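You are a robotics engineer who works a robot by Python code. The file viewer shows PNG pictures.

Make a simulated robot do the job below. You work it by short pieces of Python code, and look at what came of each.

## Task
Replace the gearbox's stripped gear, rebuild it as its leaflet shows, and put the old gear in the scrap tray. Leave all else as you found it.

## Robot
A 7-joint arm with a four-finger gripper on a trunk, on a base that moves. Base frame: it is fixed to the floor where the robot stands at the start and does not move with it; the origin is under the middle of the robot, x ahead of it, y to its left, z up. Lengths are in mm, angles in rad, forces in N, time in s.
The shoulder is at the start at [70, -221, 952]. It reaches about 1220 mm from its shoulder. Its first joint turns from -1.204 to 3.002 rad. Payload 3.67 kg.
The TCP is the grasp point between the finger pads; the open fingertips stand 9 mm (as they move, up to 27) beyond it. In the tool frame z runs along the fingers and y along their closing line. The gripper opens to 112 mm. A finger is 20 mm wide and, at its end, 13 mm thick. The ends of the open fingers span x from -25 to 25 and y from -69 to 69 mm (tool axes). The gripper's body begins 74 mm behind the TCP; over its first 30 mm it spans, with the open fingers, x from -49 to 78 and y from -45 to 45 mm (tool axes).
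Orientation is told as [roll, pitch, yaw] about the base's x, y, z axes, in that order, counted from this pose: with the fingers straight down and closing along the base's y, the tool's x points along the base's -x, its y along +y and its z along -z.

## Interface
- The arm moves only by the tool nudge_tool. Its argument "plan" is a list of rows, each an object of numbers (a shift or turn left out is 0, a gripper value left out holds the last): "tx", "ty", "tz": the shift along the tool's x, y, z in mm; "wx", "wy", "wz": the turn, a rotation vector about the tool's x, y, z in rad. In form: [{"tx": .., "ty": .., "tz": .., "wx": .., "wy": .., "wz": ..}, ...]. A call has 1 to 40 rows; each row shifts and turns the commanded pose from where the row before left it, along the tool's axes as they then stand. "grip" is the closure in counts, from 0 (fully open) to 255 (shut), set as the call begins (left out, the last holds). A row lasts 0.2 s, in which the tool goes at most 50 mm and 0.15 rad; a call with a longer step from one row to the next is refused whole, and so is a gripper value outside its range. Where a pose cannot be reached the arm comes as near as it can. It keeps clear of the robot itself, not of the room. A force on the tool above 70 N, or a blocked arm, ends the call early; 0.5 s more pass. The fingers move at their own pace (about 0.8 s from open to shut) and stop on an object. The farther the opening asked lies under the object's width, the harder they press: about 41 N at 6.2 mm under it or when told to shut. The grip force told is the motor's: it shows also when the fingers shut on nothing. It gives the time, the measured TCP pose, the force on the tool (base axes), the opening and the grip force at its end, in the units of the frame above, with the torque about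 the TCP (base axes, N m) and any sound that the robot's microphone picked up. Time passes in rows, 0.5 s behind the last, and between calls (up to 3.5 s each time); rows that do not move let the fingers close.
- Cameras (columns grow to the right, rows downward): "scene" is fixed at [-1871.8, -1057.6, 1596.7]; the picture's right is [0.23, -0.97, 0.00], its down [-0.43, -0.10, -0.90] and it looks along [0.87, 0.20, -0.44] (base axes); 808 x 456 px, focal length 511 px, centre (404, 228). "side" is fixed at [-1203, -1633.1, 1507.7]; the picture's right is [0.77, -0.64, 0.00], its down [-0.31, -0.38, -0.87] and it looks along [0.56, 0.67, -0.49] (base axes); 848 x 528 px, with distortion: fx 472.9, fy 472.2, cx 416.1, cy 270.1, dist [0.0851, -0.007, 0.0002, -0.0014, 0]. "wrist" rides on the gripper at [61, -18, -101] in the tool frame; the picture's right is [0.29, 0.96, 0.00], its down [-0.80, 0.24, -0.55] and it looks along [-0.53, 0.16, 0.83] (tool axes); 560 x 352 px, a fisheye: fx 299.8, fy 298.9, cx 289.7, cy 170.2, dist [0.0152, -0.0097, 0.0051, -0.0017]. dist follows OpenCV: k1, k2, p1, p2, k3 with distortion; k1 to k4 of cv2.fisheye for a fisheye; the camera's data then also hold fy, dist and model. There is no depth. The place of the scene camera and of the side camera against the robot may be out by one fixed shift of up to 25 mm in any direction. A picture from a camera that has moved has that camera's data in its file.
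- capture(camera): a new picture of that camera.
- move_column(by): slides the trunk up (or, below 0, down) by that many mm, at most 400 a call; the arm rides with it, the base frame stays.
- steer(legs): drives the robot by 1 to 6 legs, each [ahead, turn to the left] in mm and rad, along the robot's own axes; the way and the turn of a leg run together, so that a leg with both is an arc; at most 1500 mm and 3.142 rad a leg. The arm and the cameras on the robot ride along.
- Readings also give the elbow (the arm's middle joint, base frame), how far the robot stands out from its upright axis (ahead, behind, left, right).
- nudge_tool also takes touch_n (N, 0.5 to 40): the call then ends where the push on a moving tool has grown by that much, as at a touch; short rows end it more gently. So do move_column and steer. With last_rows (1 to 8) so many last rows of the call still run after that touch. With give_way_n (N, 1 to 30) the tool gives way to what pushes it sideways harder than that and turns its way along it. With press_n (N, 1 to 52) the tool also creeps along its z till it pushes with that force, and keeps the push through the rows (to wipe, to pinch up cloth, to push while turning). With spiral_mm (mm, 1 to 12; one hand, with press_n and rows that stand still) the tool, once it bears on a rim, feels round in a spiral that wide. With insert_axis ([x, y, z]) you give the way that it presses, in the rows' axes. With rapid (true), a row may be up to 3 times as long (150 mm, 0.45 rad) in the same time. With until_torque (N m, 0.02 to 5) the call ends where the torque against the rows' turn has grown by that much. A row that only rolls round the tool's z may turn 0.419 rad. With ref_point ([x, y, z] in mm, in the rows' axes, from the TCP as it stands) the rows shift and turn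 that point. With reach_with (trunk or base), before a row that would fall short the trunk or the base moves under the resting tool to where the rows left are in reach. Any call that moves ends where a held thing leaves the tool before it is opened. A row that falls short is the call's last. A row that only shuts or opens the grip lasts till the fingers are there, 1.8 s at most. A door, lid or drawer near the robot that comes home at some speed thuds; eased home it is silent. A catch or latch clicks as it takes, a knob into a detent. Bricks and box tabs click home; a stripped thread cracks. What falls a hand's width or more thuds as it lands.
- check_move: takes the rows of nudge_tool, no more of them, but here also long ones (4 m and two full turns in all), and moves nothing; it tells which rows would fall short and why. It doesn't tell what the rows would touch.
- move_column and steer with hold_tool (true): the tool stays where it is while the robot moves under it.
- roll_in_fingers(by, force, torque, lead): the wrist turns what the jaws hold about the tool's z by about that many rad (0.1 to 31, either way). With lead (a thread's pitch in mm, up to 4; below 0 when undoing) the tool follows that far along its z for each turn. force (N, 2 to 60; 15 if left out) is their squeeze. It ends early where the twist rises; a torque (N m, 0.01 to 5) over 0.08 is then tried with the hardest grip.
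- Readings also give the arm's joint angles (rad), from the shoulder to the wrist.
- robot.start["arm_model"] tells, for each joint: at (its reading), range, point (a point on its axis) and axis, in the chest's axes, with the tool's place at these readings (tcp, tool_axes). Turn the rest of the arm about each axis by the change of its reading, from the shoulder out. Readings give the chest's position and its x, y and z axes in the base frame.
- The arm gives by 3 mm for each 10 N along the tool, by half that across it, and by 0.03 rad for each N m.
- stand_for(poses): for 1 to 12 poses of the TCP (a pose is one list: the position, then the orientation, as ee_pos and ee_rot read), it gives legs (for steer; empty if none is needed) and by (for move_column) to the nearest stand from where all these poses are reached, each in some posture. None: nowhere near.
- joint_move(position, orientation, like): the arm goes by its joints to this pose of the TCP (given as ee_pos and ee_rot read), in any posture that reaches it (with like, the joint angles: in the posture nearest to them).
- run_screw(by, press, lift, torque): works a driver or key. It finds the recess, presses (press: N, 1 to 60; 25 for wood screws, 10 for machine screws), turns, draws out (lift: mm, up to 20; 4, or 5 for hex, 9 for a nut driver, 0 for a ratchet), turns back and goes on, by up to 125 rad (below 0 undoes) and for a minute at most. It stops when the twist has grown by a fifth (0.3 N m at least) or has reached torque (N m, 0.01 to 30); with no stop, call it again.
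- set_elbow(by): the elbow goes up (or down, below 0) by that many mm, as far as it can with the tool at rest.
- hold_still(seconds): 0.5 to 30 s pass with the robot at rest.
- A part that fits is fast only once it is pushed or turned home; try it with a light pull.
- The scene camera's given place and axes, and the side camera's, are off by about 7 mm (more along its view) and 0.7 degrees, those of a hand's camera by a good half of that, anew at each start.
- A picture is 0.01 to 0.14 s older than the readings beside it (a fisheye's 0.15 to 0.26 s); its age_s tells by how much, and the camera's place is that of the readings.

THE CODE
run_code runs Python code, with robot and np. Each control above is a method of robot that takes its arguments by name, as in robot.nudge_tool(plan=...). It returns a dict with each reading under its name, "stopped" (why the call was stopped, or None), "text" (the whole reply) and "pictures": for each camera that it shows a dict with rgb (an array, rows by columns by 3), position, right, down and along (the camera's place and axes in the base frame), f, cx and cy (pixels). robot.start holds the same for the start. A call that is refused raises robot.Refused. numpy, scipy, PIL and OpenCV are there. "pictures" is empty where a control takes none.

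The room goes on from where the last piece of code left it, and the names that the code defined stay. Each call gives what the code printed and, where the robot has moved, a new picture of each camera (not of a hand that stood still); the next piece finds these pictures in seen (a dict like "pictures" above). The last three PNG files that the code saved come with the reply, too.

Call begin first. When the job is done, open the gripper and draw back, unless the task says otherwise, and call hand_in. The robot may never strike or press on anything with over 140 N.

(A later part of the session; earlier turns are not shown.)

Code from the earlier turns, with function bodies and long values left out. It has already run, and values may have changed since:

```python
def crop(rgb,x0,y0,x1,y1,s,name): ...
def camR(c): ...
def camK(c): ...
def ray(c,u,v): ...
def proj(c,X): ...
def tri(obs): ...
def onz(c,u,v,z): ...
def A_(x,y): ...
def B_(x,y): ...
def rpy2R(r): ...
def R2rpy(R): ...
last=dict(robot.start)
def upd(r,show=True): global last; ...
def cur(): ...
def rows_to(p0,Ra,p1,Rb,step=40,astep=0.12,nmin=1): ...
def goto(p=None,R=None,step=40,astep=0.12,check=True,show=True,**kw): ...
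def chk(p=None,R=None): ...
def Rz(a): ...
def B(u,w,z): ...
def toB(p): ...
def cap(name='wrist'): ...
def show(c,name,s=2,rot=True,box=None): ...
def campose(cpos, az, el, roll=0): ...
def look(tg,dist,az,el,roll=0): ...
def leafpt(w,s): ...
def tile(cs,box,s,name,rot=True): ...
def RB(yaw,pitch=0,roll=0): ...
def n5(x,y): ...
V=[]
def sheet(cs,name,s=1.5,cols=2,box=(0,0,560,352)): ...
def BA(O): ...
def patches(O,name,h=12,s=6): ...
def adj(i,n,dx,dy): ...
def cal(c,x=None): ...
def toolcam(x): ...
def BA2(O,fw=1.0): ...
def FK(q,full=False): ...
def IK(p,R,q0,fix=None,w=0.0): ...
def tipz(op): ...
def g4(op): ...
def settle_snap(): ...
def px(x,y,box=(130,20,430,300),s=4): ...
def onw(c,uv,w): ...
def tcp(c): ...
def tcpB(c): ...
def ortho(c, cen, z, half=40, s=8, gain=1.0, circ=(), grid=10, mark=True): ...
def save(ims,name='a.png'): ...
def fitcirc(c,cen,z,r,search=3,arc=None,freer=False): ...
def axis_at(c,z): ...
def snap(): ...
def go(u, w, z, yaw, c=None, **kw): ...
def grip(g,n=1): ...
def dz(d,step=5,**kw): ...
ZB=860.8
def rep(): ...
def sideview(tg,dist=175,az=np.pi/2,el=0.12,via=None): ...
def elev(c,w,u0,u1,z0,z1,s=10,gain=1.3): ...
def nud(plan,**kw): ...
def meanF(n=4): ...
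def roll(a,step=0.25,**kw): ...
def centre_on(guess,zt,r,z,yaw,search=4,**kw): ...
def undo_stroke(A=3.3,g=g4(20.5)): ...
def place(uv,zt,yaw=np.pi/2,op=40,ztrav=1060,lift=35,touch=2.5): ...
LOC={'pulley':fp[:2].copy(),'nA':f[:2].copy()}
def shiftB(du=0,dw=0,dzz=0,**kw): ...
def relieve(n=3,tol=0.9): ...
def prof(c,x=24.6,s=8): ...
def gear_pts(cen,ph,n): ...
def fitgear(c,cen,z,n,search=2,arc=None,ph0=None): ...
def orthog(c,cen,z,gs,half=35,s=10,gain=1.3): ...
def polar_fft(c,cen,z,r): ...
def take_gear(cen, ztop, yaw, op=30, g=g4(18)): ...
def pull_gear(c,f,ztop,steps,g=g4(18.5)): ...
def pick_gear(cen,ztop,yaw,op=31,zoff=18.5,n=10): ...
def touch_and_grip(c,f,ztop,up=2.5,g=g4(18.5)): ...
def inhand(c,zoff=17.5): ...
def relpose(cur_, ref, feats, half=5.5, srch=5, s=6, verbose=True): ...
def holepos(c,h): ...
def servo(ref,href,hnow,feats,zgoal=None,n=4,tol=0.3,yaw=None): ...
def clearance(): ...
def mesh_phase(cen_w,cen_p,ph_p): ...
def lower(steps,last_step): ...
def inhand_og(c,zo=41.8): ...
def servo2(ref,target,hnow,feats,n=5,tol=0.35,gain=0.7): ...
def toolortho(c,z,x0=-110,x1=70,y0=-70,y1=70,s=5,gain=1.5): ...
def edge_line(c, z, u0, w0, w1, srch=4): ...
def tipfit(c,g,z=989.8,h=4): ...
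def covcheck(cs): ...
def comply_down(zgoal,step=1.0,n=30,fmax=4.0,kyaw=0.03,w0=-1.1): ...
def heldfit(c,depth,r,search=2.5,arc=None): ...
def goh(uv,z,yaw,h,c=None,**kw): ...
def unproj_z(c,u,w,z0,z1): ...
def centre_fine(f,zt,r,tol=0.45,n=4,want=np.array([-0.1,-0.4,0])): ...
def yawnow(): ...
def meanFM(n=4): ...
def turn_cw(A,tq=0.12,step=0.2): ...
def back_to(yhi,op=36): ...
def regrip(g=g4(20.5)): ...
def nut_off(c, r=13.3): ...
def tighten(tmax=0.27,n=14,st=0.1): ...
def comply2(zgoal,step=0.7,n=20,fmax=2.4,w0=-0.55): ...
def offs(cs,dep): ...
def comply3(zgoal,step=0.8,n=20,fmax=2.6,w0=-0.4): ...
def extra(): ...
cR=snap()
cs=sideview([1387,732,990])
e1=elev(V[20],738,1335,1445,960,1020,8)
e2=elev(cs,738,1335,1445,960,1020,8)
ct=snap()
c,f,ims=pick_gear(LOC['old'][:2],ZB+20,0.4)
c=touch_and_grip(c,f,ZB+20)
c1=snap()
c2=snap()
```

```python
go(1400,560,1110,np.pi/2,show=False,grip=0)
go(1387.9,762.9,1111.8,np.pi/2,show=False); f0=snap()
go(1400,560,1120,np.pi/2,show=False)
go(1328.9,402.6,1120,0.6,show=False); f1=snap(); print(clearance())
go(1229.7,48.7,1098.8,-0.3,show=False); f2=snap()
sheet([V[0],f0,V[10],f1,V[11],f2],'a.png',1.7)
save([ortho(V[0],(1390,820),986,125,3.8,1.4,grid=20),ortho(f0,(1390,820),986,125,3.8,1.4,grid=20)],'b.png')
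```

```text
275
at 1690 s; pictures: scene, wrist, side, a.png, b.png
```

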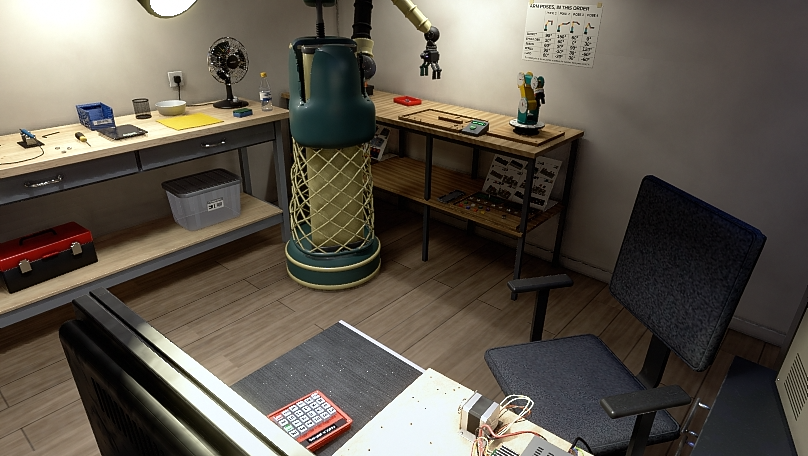

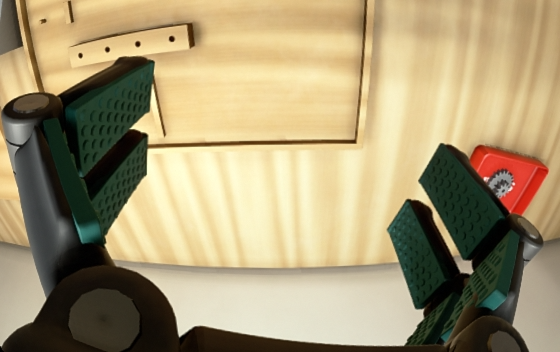

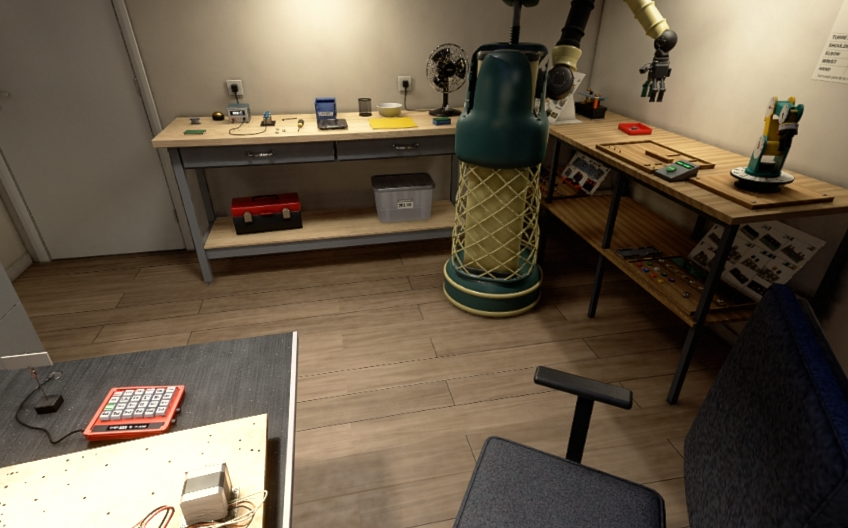

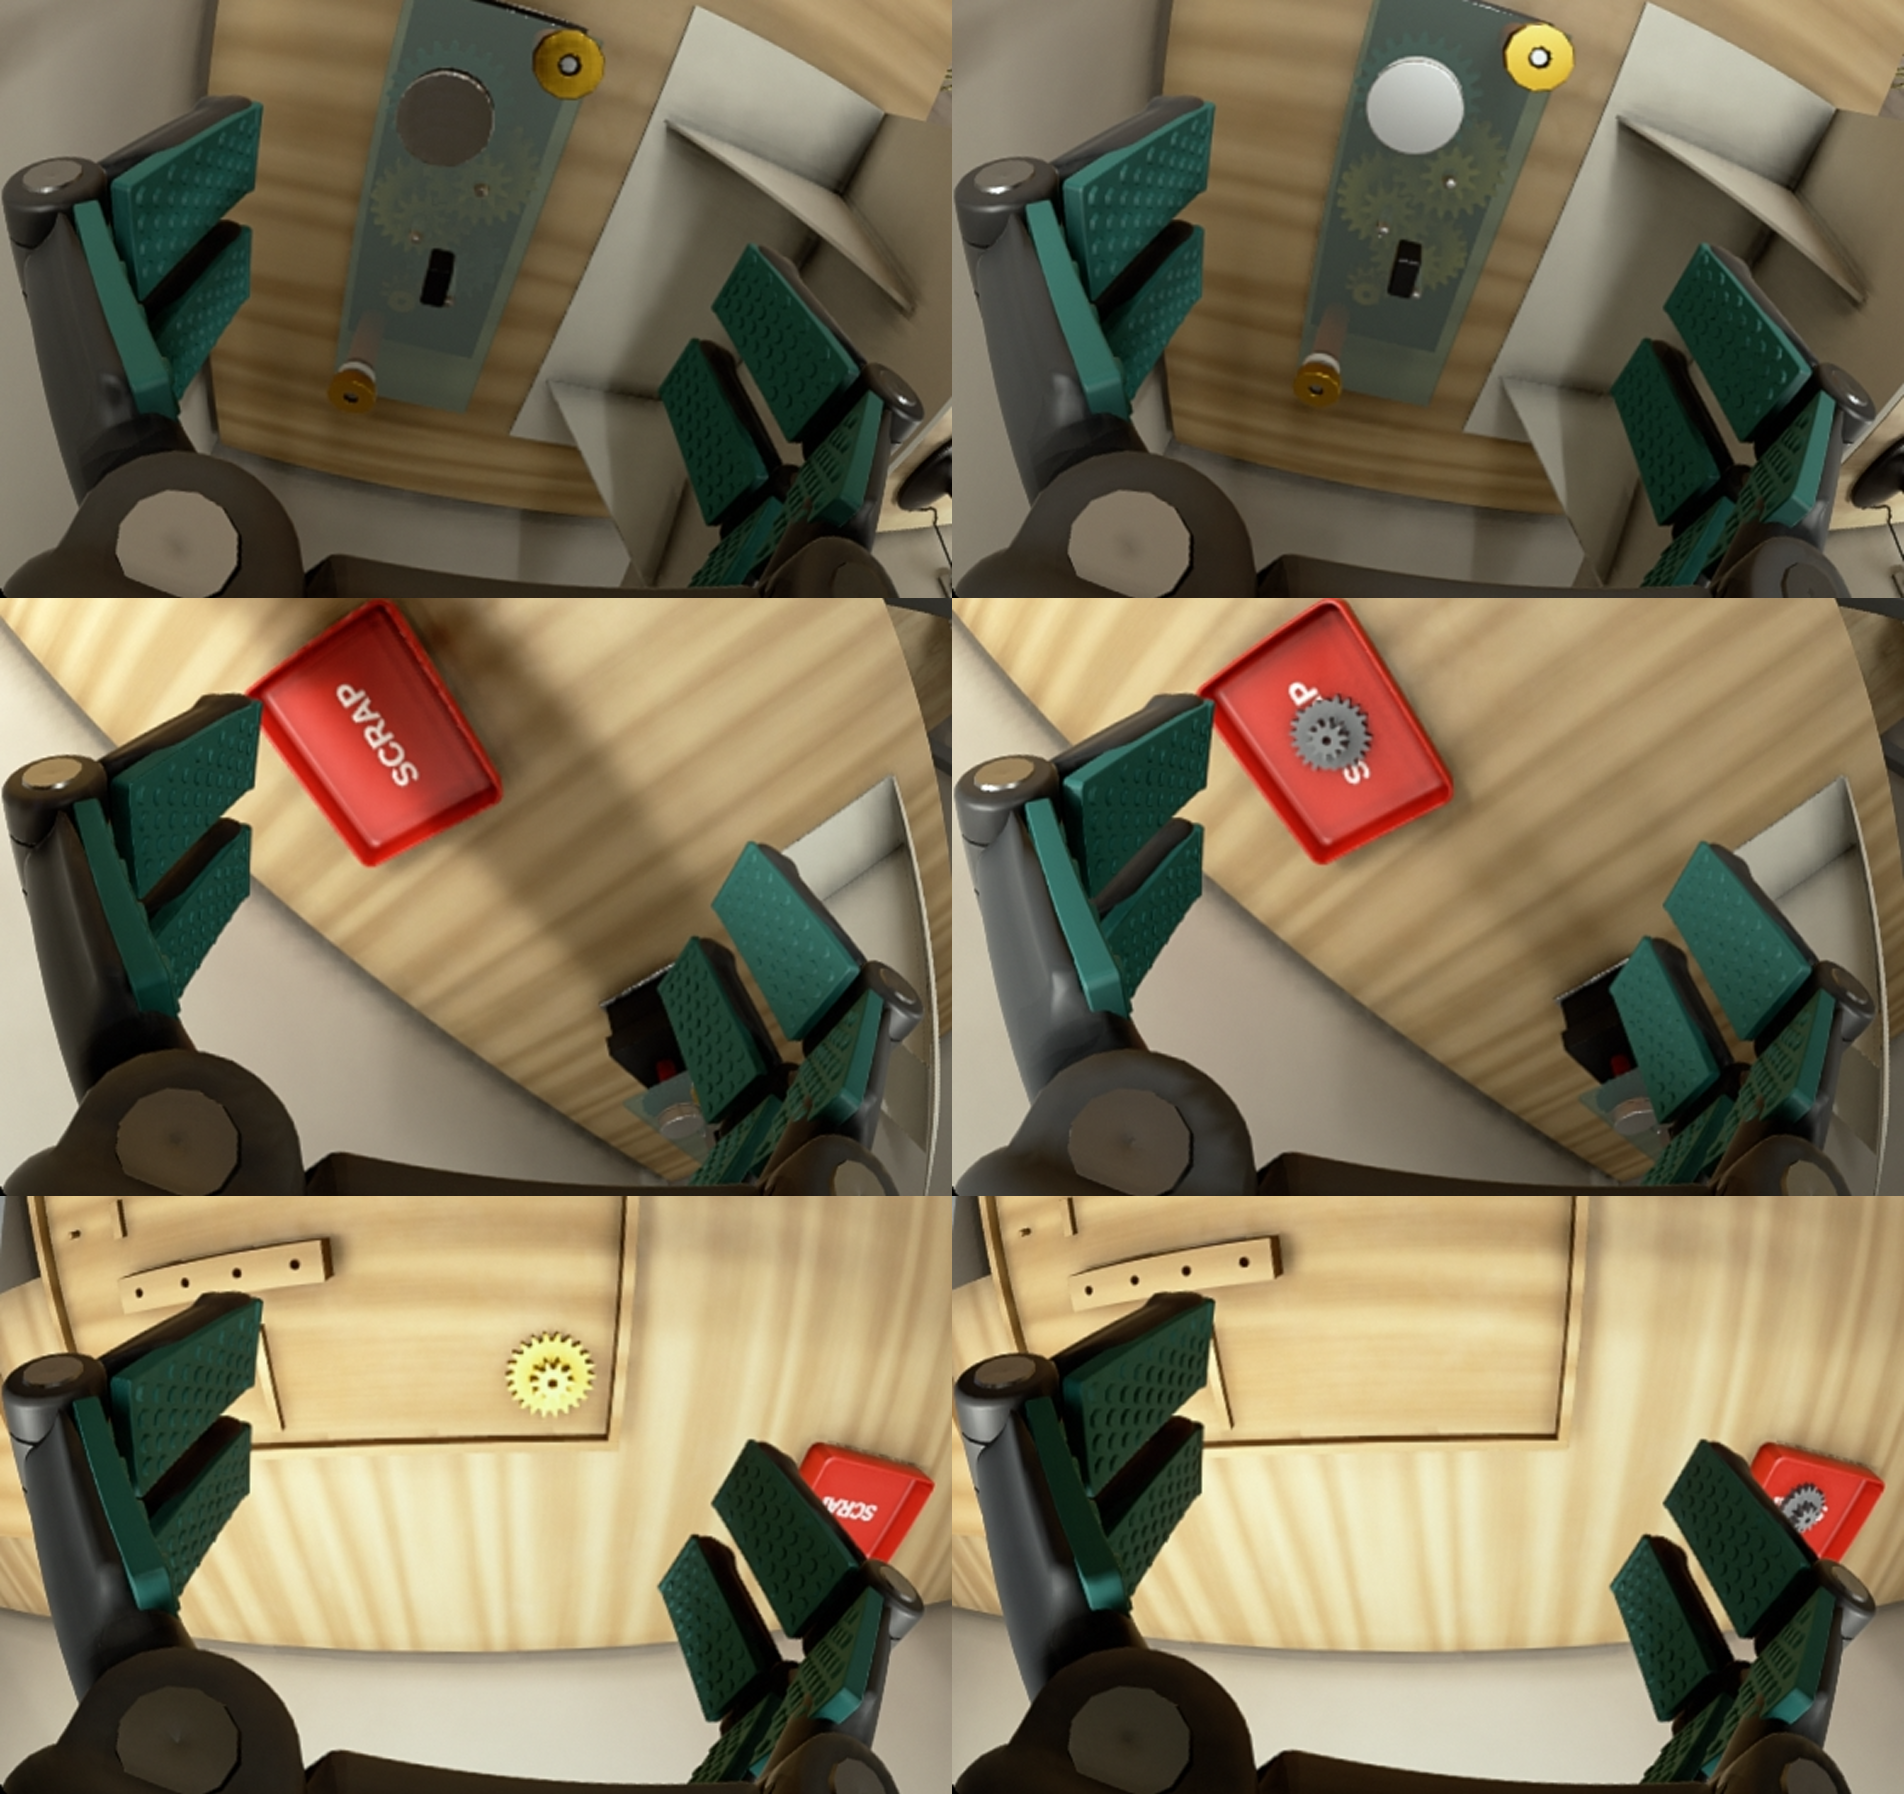

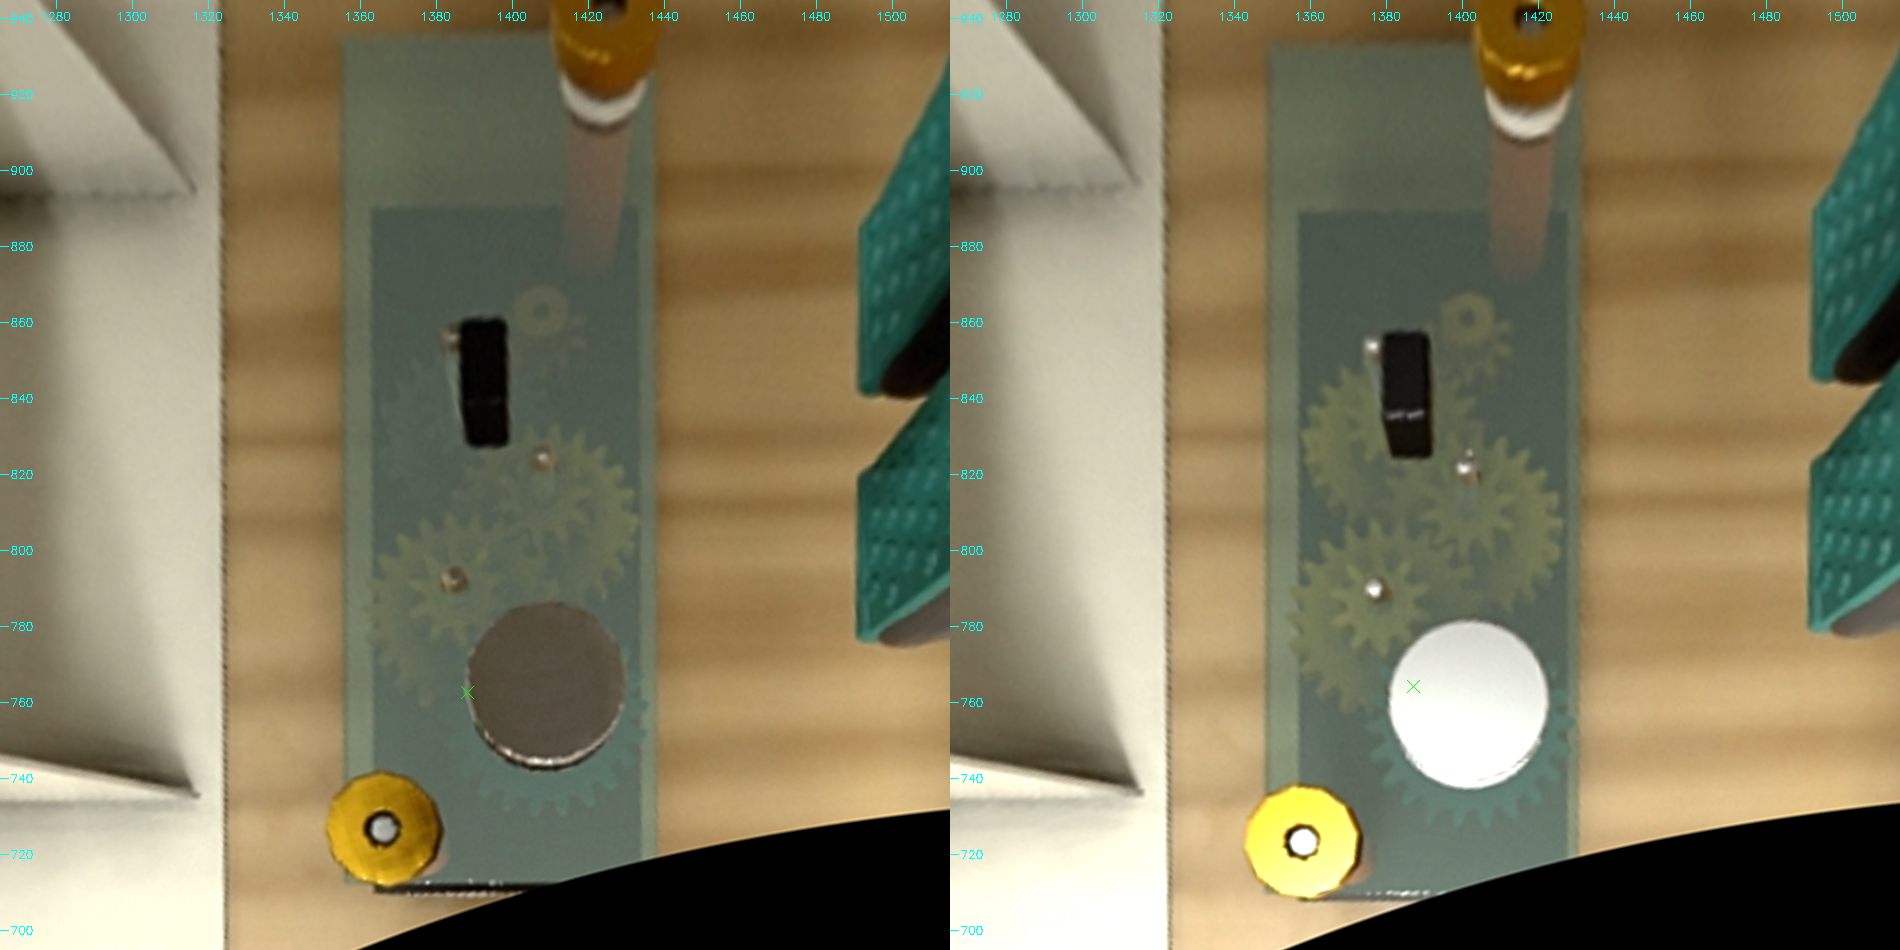

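```python
go(1200,150,1170,0.3,show=False,grip=0); rep(); print(clearance())
```

```text
B [1197.4  149.4 1167.3] rpy [-0.003 -0.001  0.296] F [-0.2 -0.1  0.3] M [-0.    0.01  0.02] op 111.4 ff 0.0 elb 1621 
507
at 1692 s; pictures: scene, wrist, side
```

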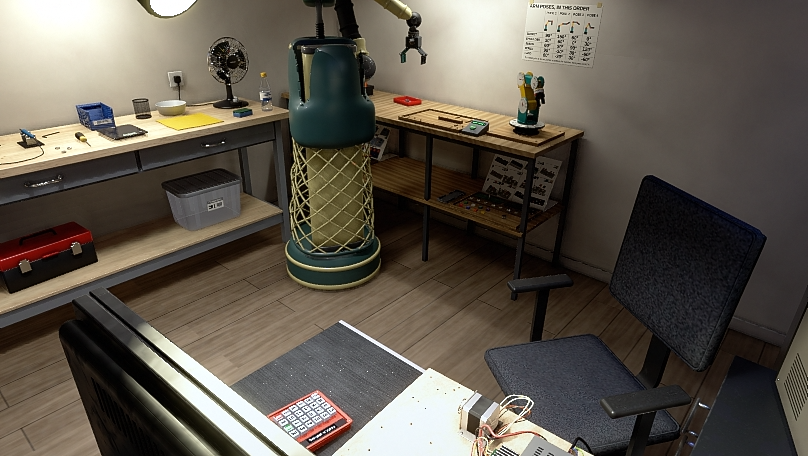

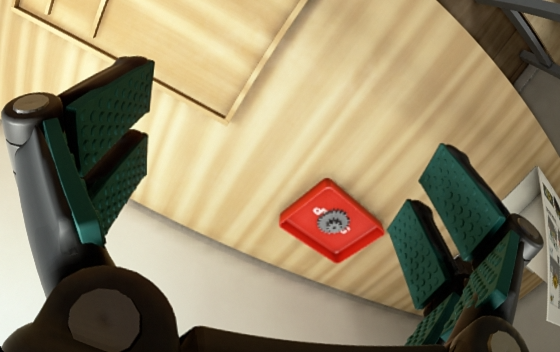

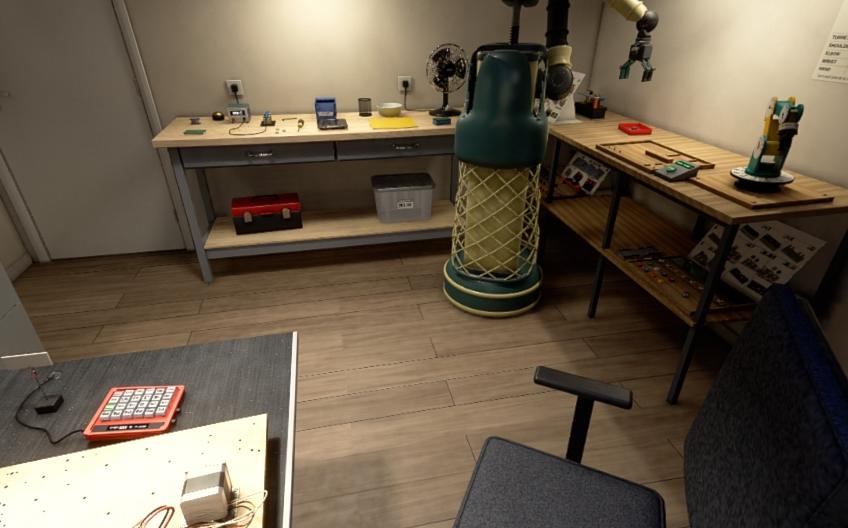

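Request:
hand_in()

```text
Handed in.
```

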